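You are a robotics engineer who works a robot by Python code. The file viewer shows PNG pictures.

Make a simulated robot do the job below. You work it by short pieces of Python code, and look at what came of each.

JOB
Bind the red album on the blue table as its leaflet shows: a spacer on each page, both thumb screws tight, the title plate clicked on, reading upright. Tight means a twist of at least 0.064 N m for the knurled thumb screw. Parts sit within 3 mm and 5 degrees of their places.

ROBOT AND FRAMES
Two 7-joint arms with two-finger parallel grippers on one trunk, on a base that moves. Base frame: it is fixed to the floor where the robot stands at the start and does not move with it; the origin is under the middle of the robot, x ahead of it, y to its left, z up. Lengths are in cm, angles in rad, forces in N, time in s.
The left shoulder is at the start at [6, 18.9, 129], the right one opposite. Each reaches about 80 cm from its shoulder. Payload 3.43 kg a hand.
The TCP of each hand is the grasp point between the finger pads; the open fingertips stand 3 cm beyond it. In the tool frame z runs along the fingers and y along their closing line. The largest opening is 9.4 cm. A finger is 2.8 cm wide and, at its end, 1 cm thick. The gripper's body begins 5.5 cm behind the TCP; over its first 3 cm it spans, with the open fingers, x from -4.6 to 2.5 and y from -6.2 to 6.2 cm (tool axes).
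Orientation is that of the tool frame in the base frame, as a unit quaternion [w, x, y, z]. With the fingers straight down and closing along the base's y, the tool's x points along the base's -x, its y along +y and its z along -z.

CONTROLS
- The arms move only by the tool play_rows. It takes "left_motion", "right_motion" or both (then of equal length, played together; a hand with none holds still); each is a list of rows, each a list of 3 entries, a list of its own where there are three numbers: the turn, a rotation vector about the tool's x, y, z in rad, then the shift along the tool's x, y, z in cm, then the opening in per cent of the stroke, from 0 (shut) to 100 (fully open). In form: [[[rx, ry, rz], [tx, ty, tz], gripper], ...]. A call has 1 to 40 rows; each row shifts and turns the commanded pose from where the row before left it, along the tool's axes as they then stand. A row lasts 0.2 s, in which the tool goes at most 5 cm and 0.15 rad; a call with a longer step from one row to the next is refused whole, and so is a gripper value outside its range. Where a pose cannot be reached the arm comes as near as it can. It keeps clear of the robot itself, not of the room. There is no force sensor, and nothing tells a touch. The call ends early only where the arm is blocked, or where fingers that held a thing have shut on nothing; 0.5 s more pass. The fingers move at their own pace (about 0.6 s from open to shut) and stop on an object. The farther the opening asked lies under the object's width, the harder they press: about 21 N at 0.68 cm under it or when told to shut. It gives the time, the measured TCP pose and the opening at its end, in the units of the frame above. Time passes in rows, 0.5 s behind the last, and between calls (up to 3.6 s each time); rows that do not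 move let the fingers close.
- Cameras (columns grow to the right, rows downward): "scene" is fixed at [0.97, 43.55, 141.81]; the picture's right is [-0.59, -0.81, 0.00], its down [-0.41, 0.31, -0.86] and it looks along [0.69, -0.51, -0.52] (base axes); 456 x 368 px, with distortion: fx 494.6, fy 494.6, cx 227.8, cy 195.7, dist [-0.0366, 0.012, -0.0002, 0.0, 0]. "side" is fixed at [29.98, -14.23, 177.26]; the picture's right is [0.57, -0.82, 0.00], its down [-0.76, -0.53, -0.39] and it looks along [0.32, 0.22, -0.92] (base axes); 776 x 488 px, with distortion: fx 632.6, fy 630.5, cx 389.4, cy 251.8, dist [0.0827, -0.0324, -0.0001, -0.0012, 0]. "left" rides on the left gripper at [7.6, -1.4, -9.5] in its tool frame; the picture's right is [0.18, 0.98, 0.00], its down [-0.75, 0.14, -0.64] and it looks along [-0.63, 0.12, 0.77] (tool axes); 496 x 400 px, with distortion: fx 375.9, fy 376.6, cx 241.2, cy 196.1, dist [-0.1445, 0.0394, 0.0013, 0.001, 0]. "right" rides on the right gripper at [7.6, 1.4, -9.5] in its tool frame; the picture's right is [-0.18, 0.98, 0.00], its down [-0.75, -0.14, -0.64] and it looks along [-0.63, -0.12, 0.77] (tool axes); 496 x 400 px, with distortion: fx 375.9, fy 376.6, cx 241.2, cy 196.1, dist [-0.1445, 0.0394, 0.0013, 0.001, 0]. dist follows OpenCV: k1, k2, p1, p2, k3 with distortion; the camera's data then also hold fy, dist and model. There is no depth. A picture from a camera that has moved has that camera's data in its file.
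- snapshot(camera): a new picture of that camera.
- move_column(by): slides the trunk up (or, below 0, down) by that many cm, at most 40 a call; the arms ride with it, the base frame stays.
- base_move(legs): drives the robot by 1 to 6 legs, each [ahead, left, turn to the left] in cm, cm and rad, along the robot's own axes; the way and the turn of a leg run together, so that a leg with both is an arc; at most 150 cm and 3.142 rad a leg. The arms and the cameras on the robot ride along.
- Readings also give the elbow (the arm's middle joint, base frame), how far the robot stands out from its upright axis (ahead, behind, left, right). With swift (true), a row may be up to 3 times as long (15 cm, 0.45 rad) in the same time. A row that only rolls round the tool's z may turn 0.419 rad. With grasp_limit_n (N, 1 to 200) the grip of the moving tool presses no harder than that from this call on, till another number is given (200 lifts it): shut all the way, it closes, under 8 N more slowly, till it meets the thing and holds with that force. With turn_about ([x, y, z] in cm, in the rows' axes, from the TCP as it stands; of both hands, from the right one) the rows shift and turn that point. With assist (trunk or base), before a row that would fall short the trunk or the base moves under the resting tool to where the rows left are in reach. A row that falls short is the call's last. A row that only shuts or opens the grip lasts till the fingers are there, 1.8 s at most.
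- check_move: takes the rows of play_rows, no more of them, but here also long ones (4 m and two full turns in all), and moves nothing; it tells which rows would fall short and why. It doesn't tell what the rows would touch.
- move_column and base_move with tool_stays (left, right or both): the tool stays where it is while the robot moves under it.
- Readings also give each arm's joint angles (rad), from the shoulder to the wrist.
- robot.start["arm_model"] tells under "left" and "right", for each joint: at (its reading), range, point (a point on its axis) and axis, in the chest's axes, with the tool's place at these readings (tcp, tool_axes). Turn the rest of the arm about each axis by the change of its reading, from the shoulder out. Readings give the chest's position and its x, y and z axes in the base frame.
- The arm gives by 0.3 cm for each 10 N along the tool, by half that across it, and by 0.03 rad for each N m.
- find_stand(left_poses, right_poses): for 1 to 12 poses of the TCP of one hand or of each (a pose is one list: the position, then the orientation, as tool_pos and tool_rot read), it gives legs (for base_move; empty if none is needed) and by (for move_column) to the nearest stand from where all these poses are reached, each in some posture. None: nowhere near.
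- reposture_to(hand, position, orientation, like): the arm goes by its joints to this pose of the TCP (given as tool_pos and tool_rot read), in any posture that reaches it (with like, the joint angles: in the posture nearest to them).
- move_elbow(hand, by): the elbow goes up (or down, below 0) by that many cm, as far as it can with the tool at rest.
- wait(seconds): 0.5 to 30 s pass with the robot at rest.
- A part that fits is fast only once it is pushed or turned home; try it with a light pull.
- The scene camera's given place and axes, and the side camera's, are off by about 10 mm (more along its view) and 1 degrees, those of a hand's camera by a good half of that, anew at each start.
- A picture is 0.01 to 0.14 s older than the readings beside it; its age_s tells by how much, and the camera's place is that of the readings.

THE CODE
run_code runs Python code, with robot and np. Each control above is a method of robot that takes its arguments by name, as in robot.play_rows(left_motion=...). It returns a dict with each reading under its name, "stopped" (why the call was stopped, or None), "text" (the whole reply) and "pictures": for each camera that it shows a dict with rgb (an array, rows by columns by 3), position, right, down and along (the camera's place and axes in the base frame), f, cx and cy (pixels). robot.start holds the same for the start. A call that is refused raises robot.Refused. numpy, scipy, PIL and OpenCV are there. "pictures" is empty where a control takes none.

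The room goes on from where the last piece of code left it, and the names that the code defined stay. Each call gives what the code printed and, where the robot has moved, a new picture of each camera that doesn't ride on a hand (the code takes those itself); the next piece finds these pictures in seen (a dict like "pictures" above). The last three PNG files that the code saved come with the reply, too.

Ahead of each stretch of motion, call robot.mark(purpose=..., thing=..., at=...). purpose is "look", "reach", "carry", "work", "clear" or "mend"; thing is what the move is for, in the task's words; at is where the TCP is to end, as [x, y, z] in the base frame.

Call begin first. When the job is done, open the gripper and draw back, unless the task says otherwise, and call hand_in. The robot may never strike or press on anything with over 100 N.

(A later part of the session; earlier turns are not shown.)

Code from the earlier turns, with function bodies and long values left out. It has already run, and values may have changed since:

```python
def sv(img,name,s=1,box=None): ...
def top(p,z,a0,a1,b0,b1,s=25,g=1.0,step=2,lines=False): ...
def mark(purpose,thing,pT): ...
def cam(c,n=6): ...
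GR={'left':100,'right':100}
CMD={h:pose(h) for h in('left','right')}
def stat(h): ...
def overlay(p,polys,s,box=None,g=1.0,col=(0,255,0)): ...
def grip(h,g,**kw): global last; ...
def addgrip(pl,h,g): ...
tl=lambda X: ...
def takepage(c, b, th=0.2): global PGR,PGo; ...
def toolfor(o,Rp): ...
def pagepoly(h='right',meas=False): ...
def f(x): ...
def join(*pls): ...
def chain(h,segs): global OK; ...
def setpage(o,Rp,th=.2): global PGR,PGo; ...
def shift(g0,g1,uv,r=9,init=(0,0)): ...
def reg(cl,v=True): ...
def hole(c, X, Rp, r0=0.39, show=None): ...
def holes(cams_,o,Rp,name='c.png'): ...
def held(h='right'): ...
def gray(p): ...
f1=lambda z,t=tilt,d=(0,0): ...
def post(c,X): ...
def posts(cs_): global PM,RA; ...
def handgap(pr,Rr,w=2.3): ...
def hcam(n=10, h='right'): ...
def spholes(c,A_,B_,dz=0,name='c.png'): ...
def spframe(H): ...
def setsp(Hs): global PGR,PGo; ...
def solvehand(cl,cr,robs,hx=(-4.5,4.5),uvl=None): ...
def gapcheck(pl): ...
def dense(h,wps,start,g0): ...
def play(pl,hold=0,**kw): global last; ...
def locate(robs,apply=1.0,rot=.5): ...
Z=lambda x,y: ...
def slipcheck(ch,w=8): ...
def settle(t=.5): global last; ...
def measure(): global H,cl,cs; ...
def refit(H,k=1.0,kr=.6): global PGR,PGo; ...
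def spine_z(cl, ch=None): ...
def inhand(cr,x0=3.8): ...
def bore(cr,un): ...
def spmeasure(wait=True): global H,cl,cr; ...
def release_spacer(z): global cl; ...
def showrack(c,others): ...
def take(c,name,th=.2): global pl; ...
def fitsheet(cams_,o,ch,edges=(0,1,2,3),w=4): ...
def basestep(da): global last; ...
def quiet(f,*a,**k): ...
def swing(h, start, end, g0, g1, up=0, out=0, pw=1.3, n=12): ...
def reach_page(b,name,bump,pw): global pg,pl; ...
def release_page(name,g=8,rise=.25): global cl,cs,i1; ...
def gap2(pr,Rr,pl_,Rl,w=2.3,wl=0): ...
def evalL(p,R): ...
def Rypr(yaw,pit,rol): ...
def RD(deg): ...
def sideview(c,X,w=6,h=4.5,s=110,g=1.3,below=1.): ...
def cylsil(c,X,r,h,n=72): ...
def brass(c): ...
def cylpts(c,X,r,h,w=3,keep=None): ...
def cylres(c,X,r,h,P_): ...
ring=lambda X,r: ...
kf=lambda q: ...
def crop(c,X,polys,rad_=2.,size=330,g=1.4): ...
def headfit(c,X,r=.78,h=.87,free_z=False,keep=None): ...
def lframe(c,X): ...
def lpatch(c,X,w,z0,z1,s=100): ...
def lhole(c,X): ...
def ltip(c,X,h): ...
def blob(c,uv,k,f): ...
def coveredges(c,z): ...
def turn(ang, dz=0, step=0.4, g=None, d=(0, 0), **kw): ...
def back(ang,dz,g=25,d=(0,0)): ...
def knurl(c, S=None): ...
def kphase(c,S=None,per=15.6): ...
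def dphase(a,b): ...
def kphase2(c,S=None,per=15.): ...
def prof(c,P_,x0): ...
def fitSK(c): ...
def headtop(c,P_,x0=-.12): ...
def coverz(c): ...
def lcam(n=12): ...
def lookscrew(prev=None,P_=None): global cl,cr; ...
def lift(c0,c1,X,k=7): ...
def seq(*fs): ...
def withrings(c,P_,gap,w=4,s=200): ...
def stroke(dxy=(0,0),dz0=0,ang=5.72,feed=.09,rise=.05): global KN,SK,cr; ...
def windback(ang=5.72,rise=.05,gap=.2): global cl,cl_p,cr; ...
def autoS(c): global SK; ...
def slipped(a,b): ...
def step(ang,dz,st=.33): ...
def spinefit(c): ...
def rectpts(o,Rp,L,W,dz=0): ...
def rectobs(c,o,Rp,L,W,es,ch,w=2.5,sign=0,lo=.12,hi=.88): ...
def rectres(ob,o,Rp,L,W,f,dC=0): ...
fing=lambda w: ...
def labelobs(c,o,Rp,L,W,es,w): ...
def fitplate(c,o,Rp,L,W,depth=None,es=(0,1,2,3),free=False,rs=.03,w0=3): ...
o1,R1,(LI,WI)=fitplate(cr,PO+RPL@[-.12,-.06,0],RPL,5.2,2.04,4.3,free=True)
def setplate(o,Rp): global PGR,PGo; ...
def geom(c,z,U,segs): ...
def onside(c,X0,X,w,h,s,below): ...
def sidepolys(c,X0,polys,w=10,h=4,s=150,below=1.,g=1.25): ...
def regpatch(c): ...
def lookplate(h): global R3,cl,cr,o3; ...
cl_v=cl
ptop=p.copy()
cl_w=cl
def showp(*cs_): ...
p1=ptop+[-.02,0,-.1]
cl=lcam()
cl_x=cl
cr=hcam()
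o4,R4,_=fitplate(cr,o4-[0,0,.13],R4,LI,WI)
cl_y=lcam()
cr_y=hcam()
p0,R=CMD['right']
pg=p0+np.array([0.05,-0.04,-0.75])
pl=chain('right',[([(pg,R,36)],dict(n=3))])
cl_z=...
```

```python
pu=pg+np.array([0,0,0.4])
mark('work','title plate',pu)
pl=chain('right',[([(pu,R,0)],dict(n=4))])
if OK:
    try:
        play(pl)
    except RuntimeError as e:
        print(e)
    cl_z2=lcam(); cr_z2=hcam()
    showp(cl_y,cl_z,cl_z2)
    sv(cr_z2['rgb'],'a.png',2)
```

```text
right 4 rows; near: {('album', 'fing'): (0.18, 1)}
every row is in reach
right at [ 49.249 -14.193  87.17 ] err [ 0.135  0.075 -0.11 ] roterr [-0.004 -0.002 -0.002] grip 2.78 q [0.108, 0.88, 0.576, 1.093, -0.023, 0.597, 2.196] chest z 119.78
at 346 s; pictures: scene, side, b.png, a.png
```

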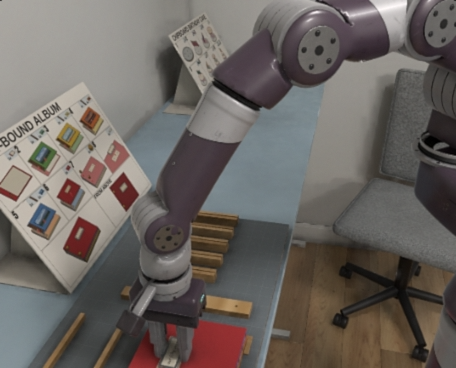

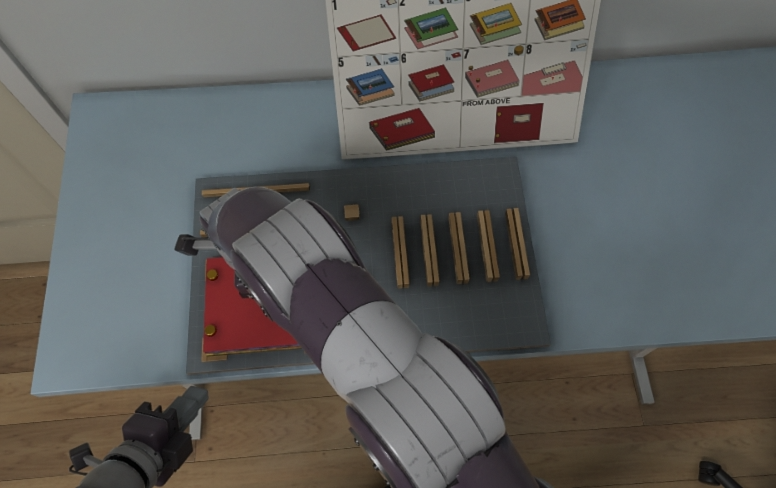

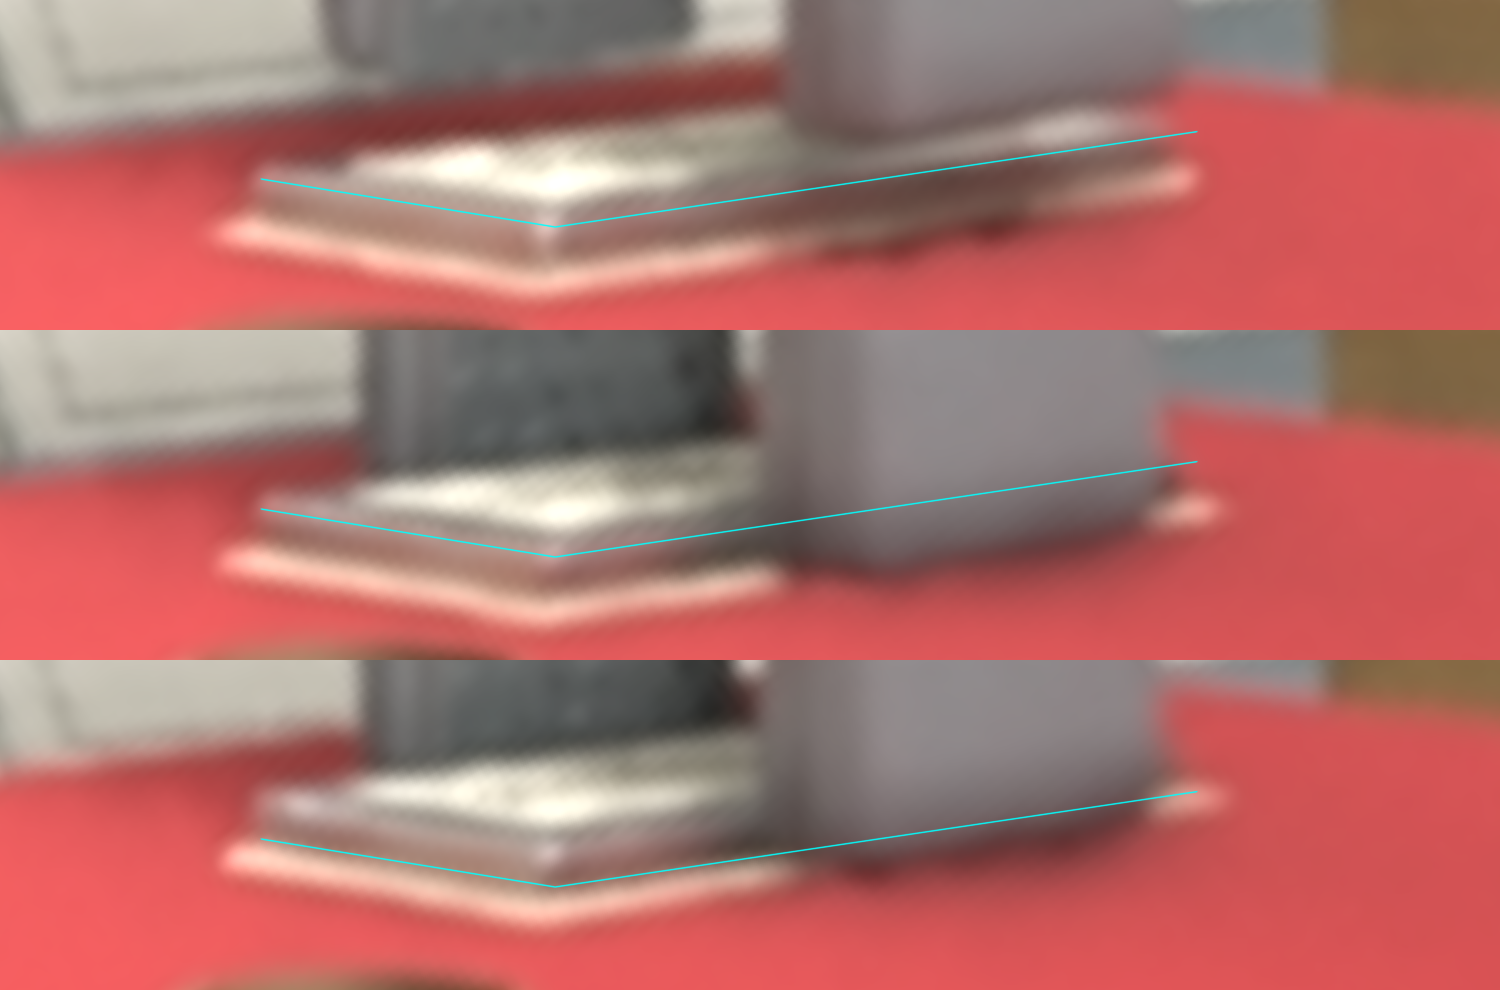

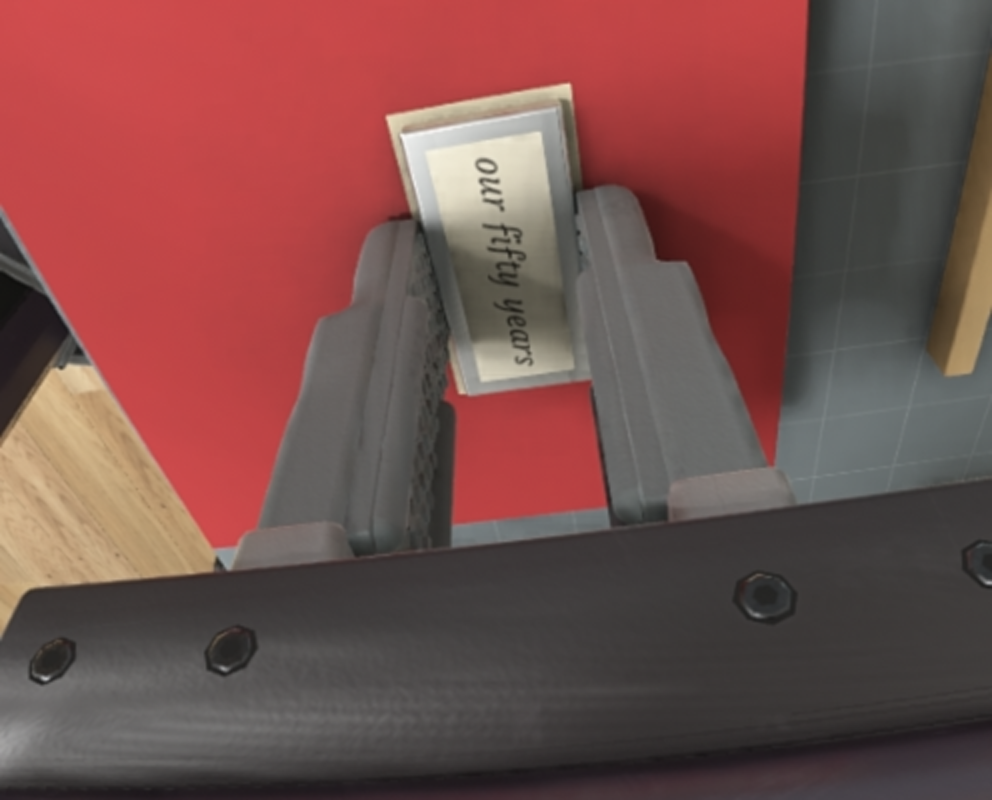

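```python
pd=pg+np.array([0,0,0.03])
mark('work','title plate',pd)
pl=chain('right',[([(pd,R,0)],dict(n=3))])
if OK:
    play(pl)
    cl_z3=lcam()
    showp(cl_z,cl_z2,cl_z3)
pend=np.array([40.,-34.,101.])
g0=GR['right']; GR['right']=50
pl2=chain('right',[([(pd+[0,0,4.],R,60),(pend,RD(75),100)],dict(v=3.5))])
GR['right']=g0
print(CMD['left'])
```

```text
right 3 rows; near: {('album', 'fing'): (0.17, 3)}
every row is in reach
right at [ 49.323 -14.228  86.88 ] err [ 0.21  0.04 -0.03] roterr [-0.004 -0.002 -0.002] grip 2.78 q [0.108, 0.887, 0.576, 1.089, -0.021, 0.595, 2.192] chest z 119.78
right 10 rows; near: {('album', 'fing'): (0.97, 1)}
every row is in reach
(array([31.8, -2.5, 84.7]), array([[ 0.325,  0.627,  0.708],
       [ 0.934, -0.093, -0.345],
       [-0.15 ,  0.774, -0.616]]))
at 347 s; pictures: scene, side, b.png
```

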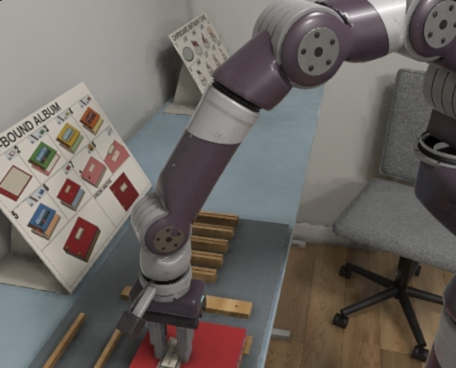

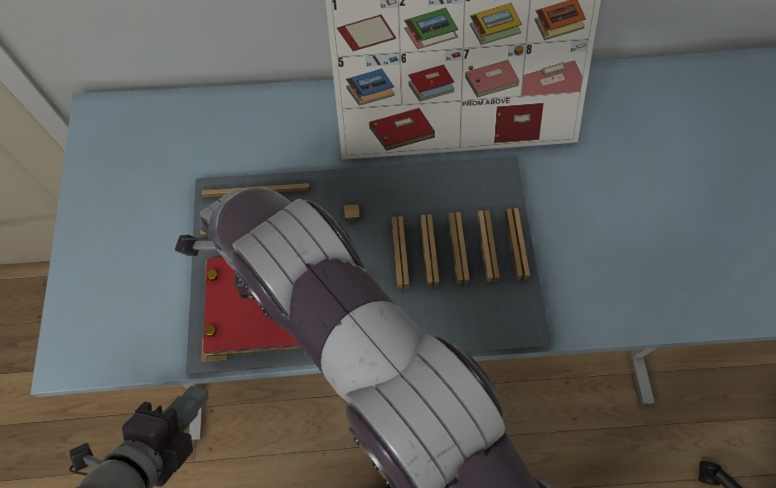

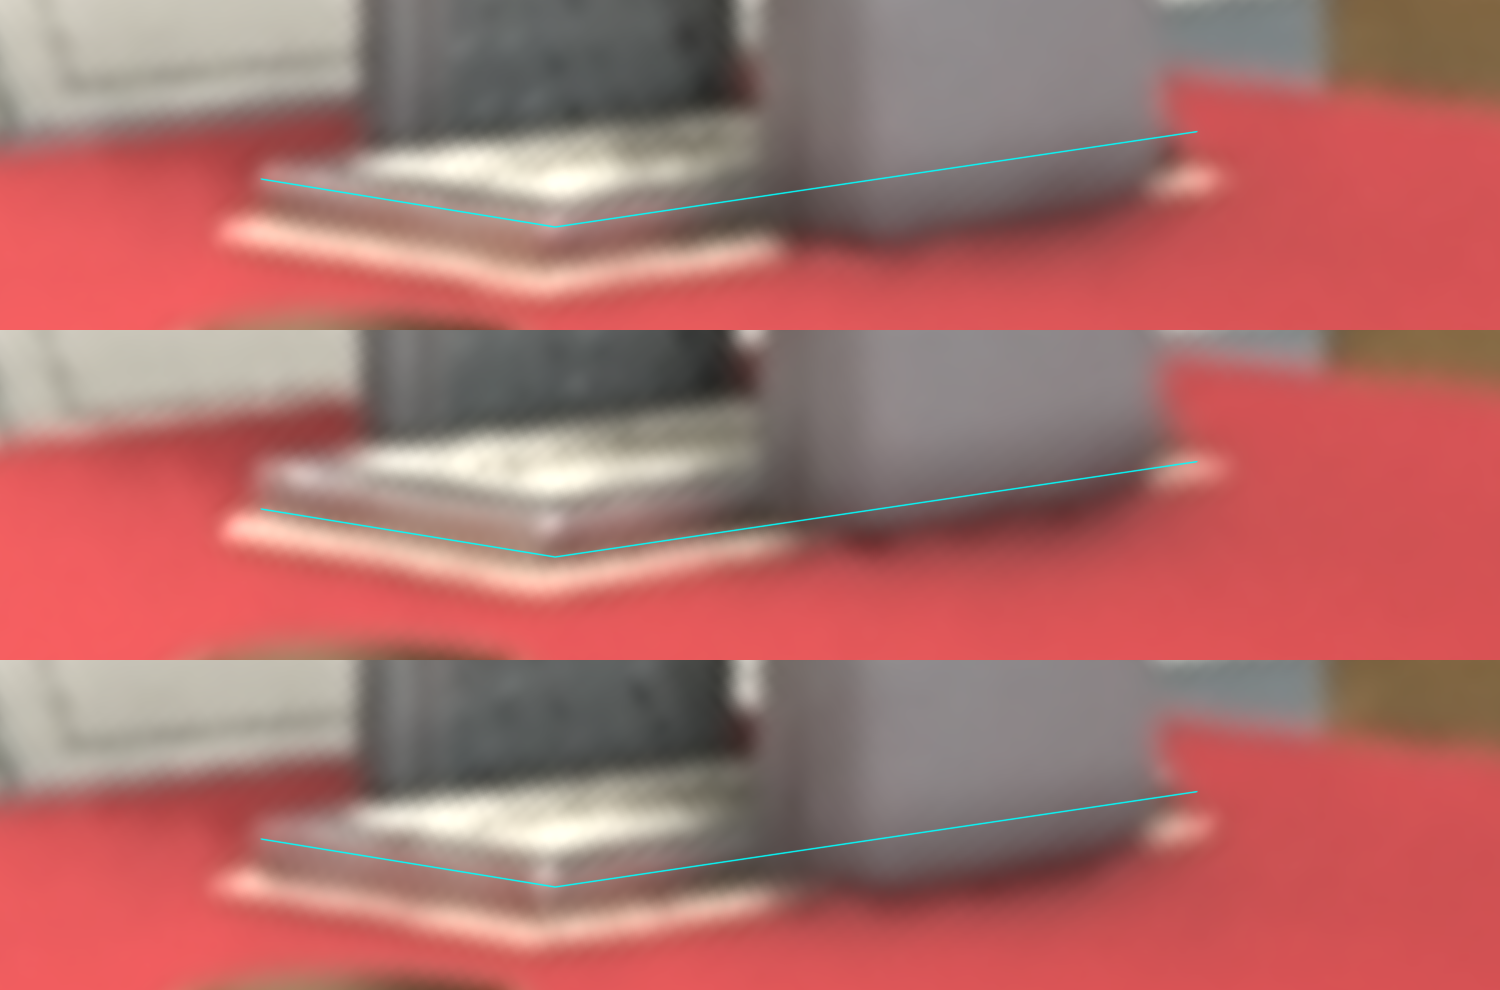

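```python
pend=np.array([38.,-40.,101.])
mark('clear','title plate',pend)
g0=GR['right']; GR['right']=45
pl2=chain('right',[([(pd+[0,0,5.],R,60),(pend,RD(75),100)],dict(v=3.5))])
GR['right']=g0
if OK:
    rows,p_,R_=pl2['right']
    pl2={'right':([[[0,0,0],[0,0,0],45]]+rows,p_,R_)}
    print(np.round(p_,1))
    play(pl2)
    cl_f=lcam()
    showp(cl_v,cl_y,cl_f)
    cs_f=cam('side',10)
    sv(top(cs_f,83.7,36,59,-26,0,40,1.5),'a.png')
    sv(cl_f['rgb'],'c.png',2)
```

```text
right 12 rows; near: {('album', 'fing'): (0.97, 1)}
every row is in reach
[[ 49.1 -14.3  86.9]
 [ 49.1 -14.3  88.5]
 [ 48.9 -14.8  91.6]
 [ 47.8 -17.4  93. ]
 [ 46.6 -20.2  94. ]
 [ 45.4 -23.   95. ]
 [ 44.1 -25.8  96. ]
 [ 42.9 -28.6  97. ]
 [ 41.7 -31.3  97.9]
 [ 40.5 -34.1  98.9]
 [ 39.3 -36.9  99.9]
 [ 38.4 -39.  100.7]
 [ 38.  -40.  101. ]]
right at [ 38.072 -40.052 100.87 ] err [ 0.072 -0.052 -0.13 ] roterr [ 0.001 -0.008 -0.004] grip 9.29 q [0.7, -0.033, 0.785, 1.976, 0.002, 0.405, 1.843] chest z 119.86
at 350 s; pictures: scene, side, b.png, a.png, c.png
```

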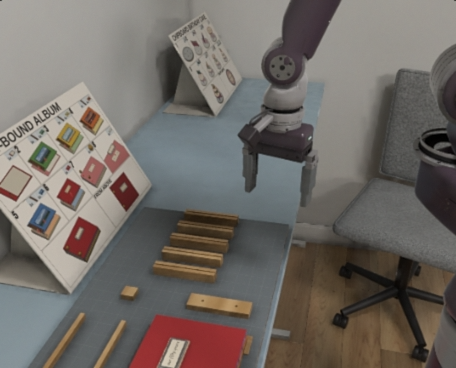

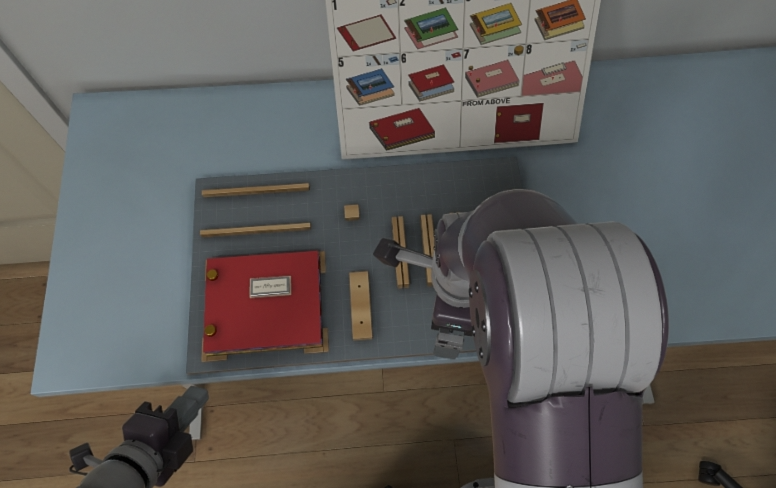

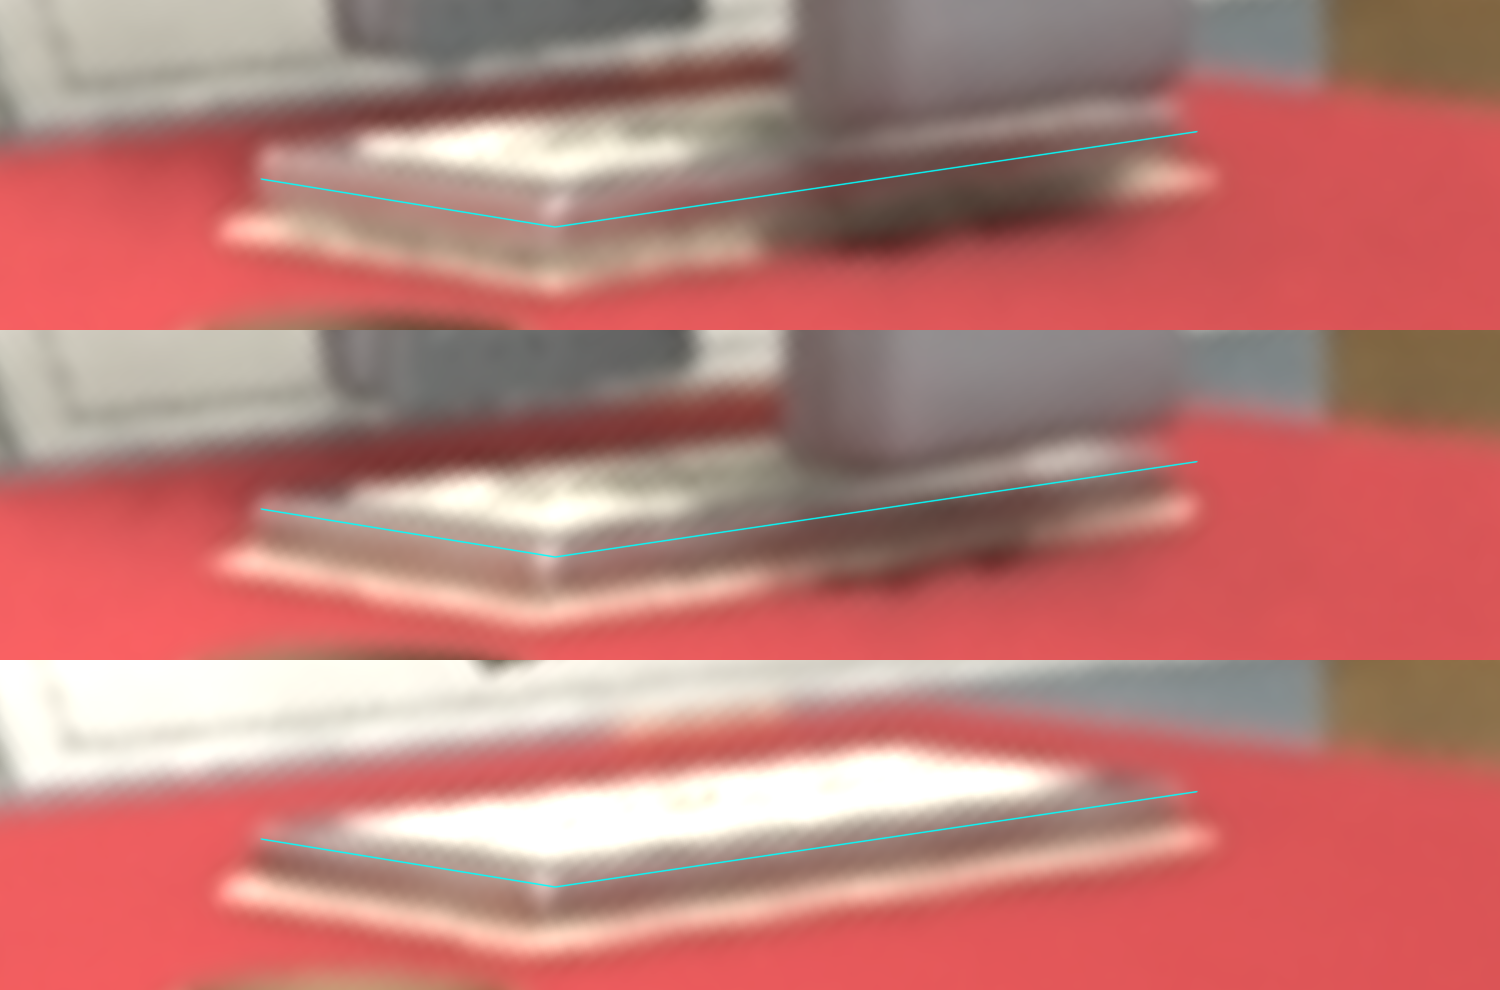

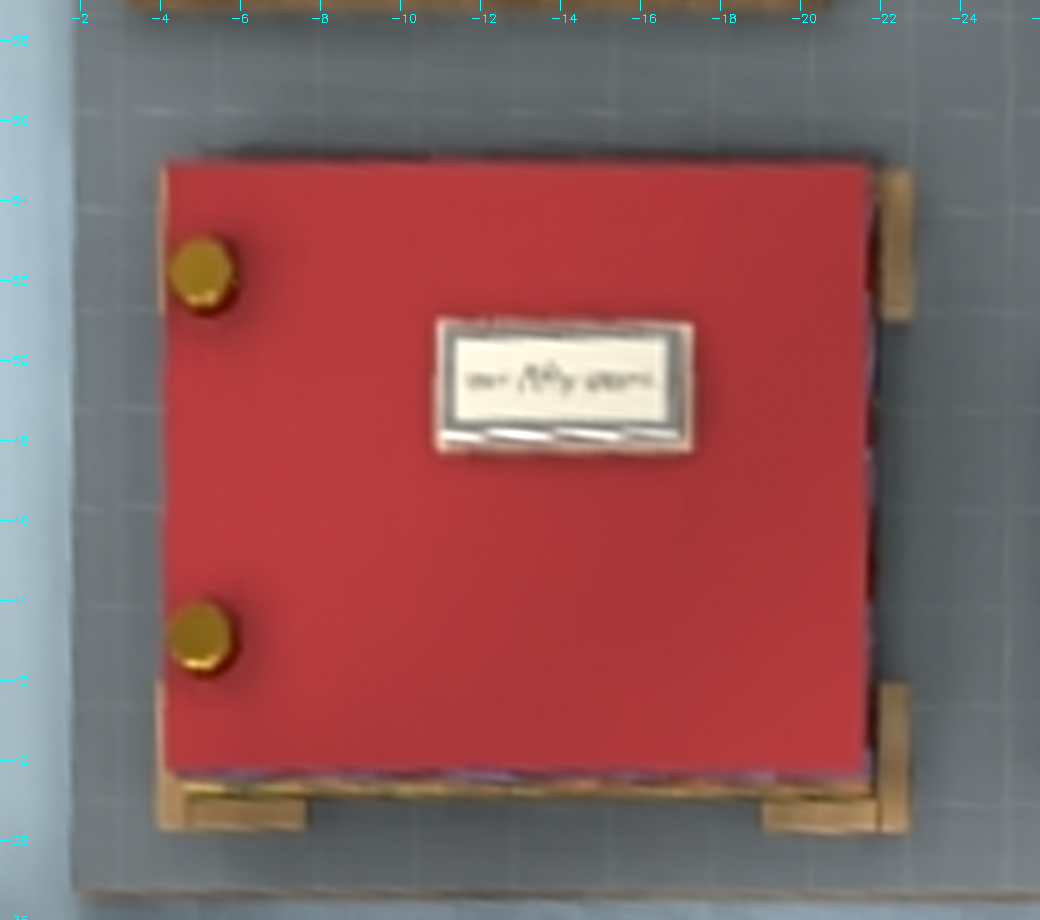

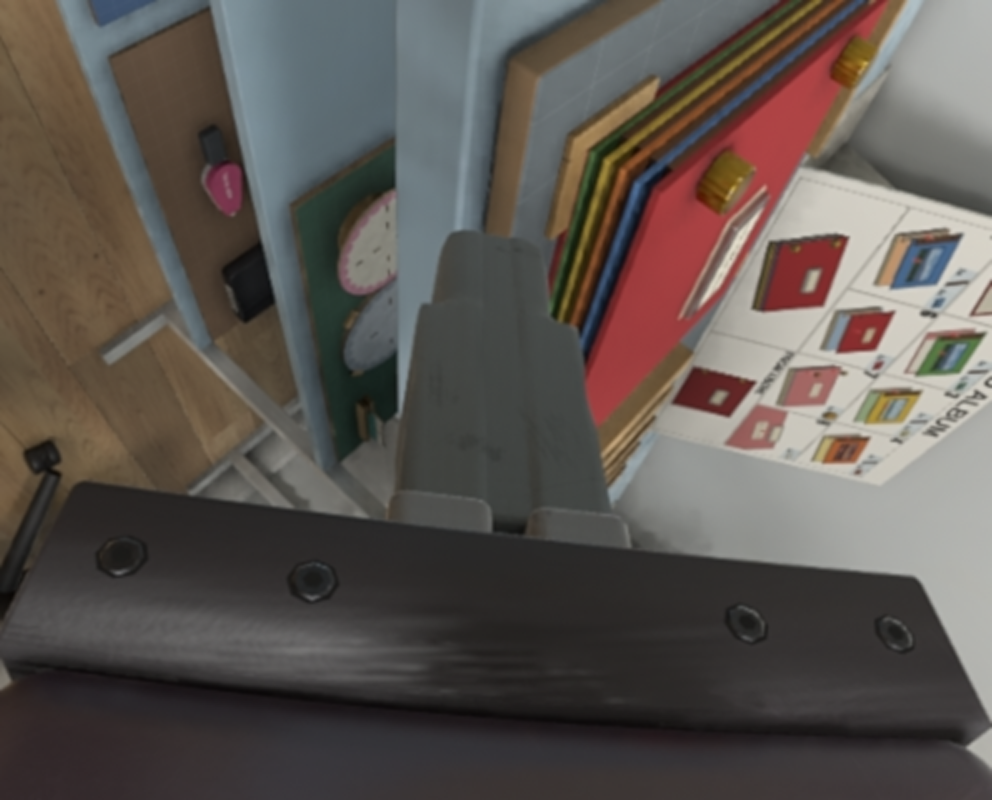

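```python
pl0,RL_=CMD['left']
pe=pl0+np.array([-3.,9.,11.])
mark('clear','album',pe)
pl=chain('left',[([(pl0+[-1.5,3.,4.5],RL_,20),(pe,RL_,100)],dict(v=3.0))])
if OK:
    play(pl)
    cs_g=cam('side',10)
    sv(top(cs_g,83.7,36,59,-26,0,40,1.5),'a.png')
    sv(cs_g['rgb'][0:165,320:610],'b.png',4)
    sv(cam('left',4)['rgb'],'c.png',2)
```

```text
left 7 rows; near: {}
every row is in reach
left at [28.719  6.384 95.86 ] err [-0.081 -0.116  0.16 ] roterr [ 0.001  0.004 -0.003] grip 9.43 q [0.023, 0.796, 0.377, 1.709, 1.735, 0.833, 2.096] chest z 119.86
at 352 s; pictures: scene, side, a.png, b.png, c.png
```

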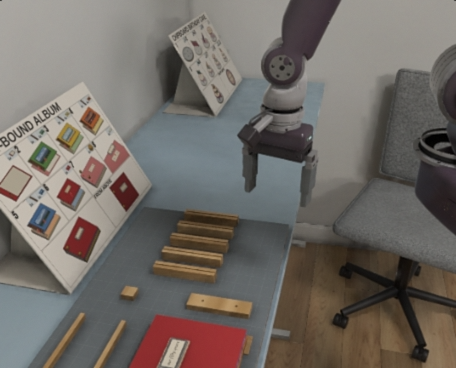

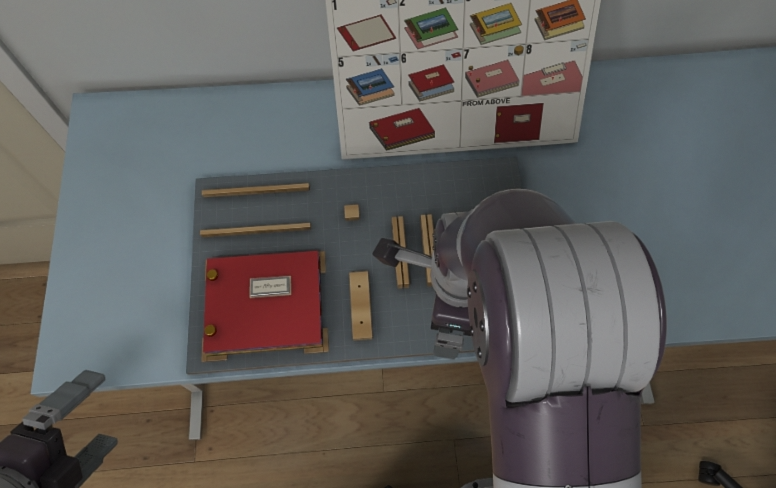

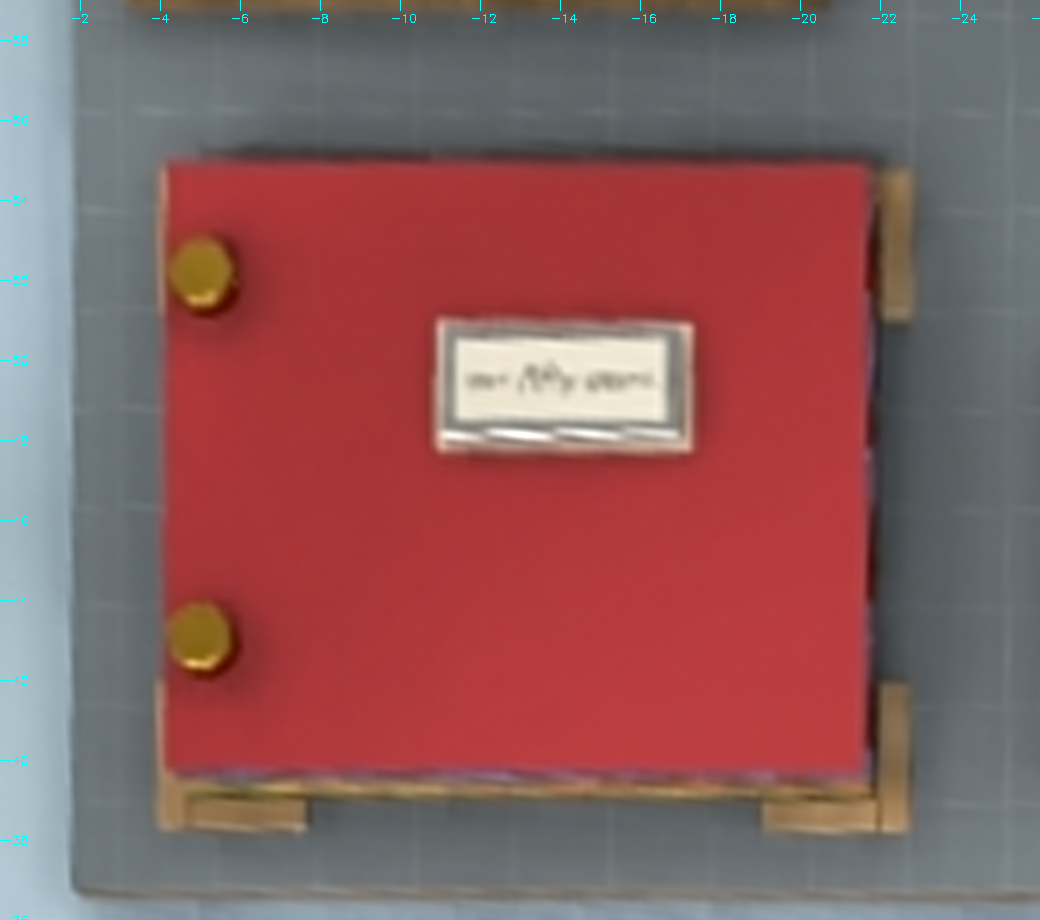

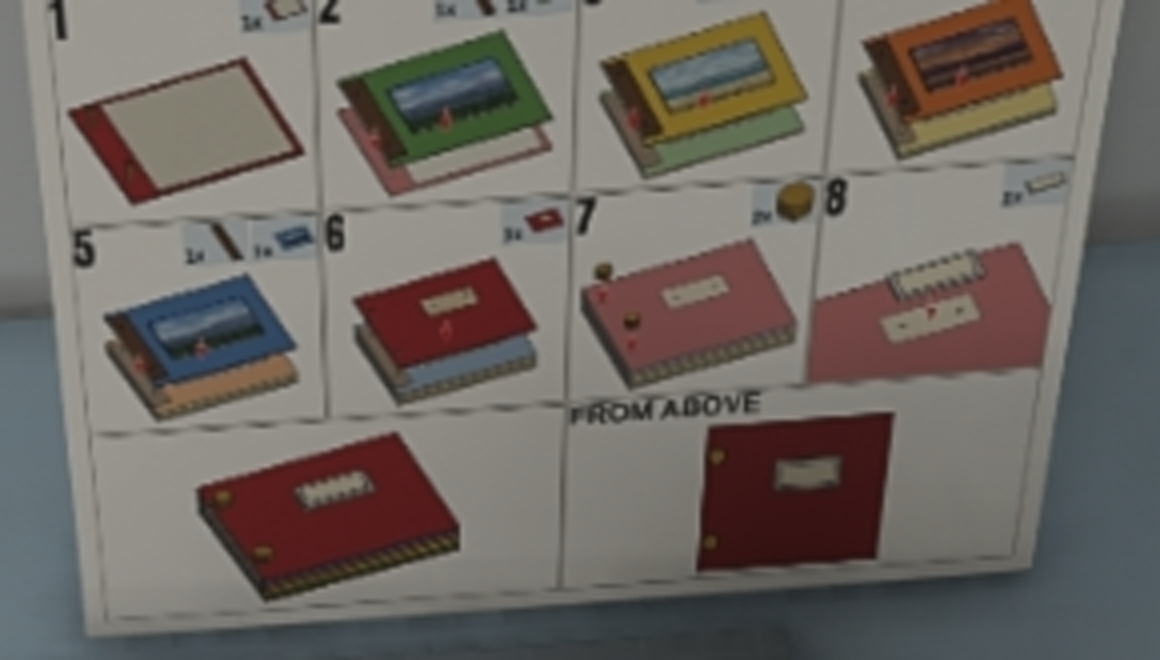

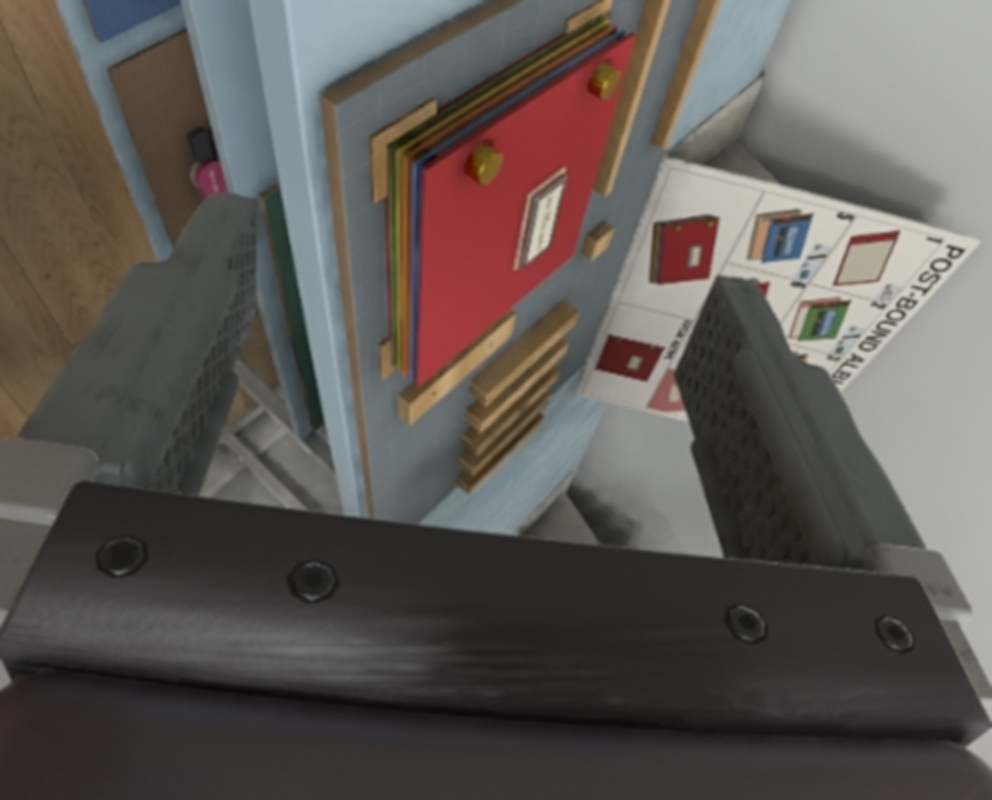

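Request:
hand_in()

```text
Handed in.
```

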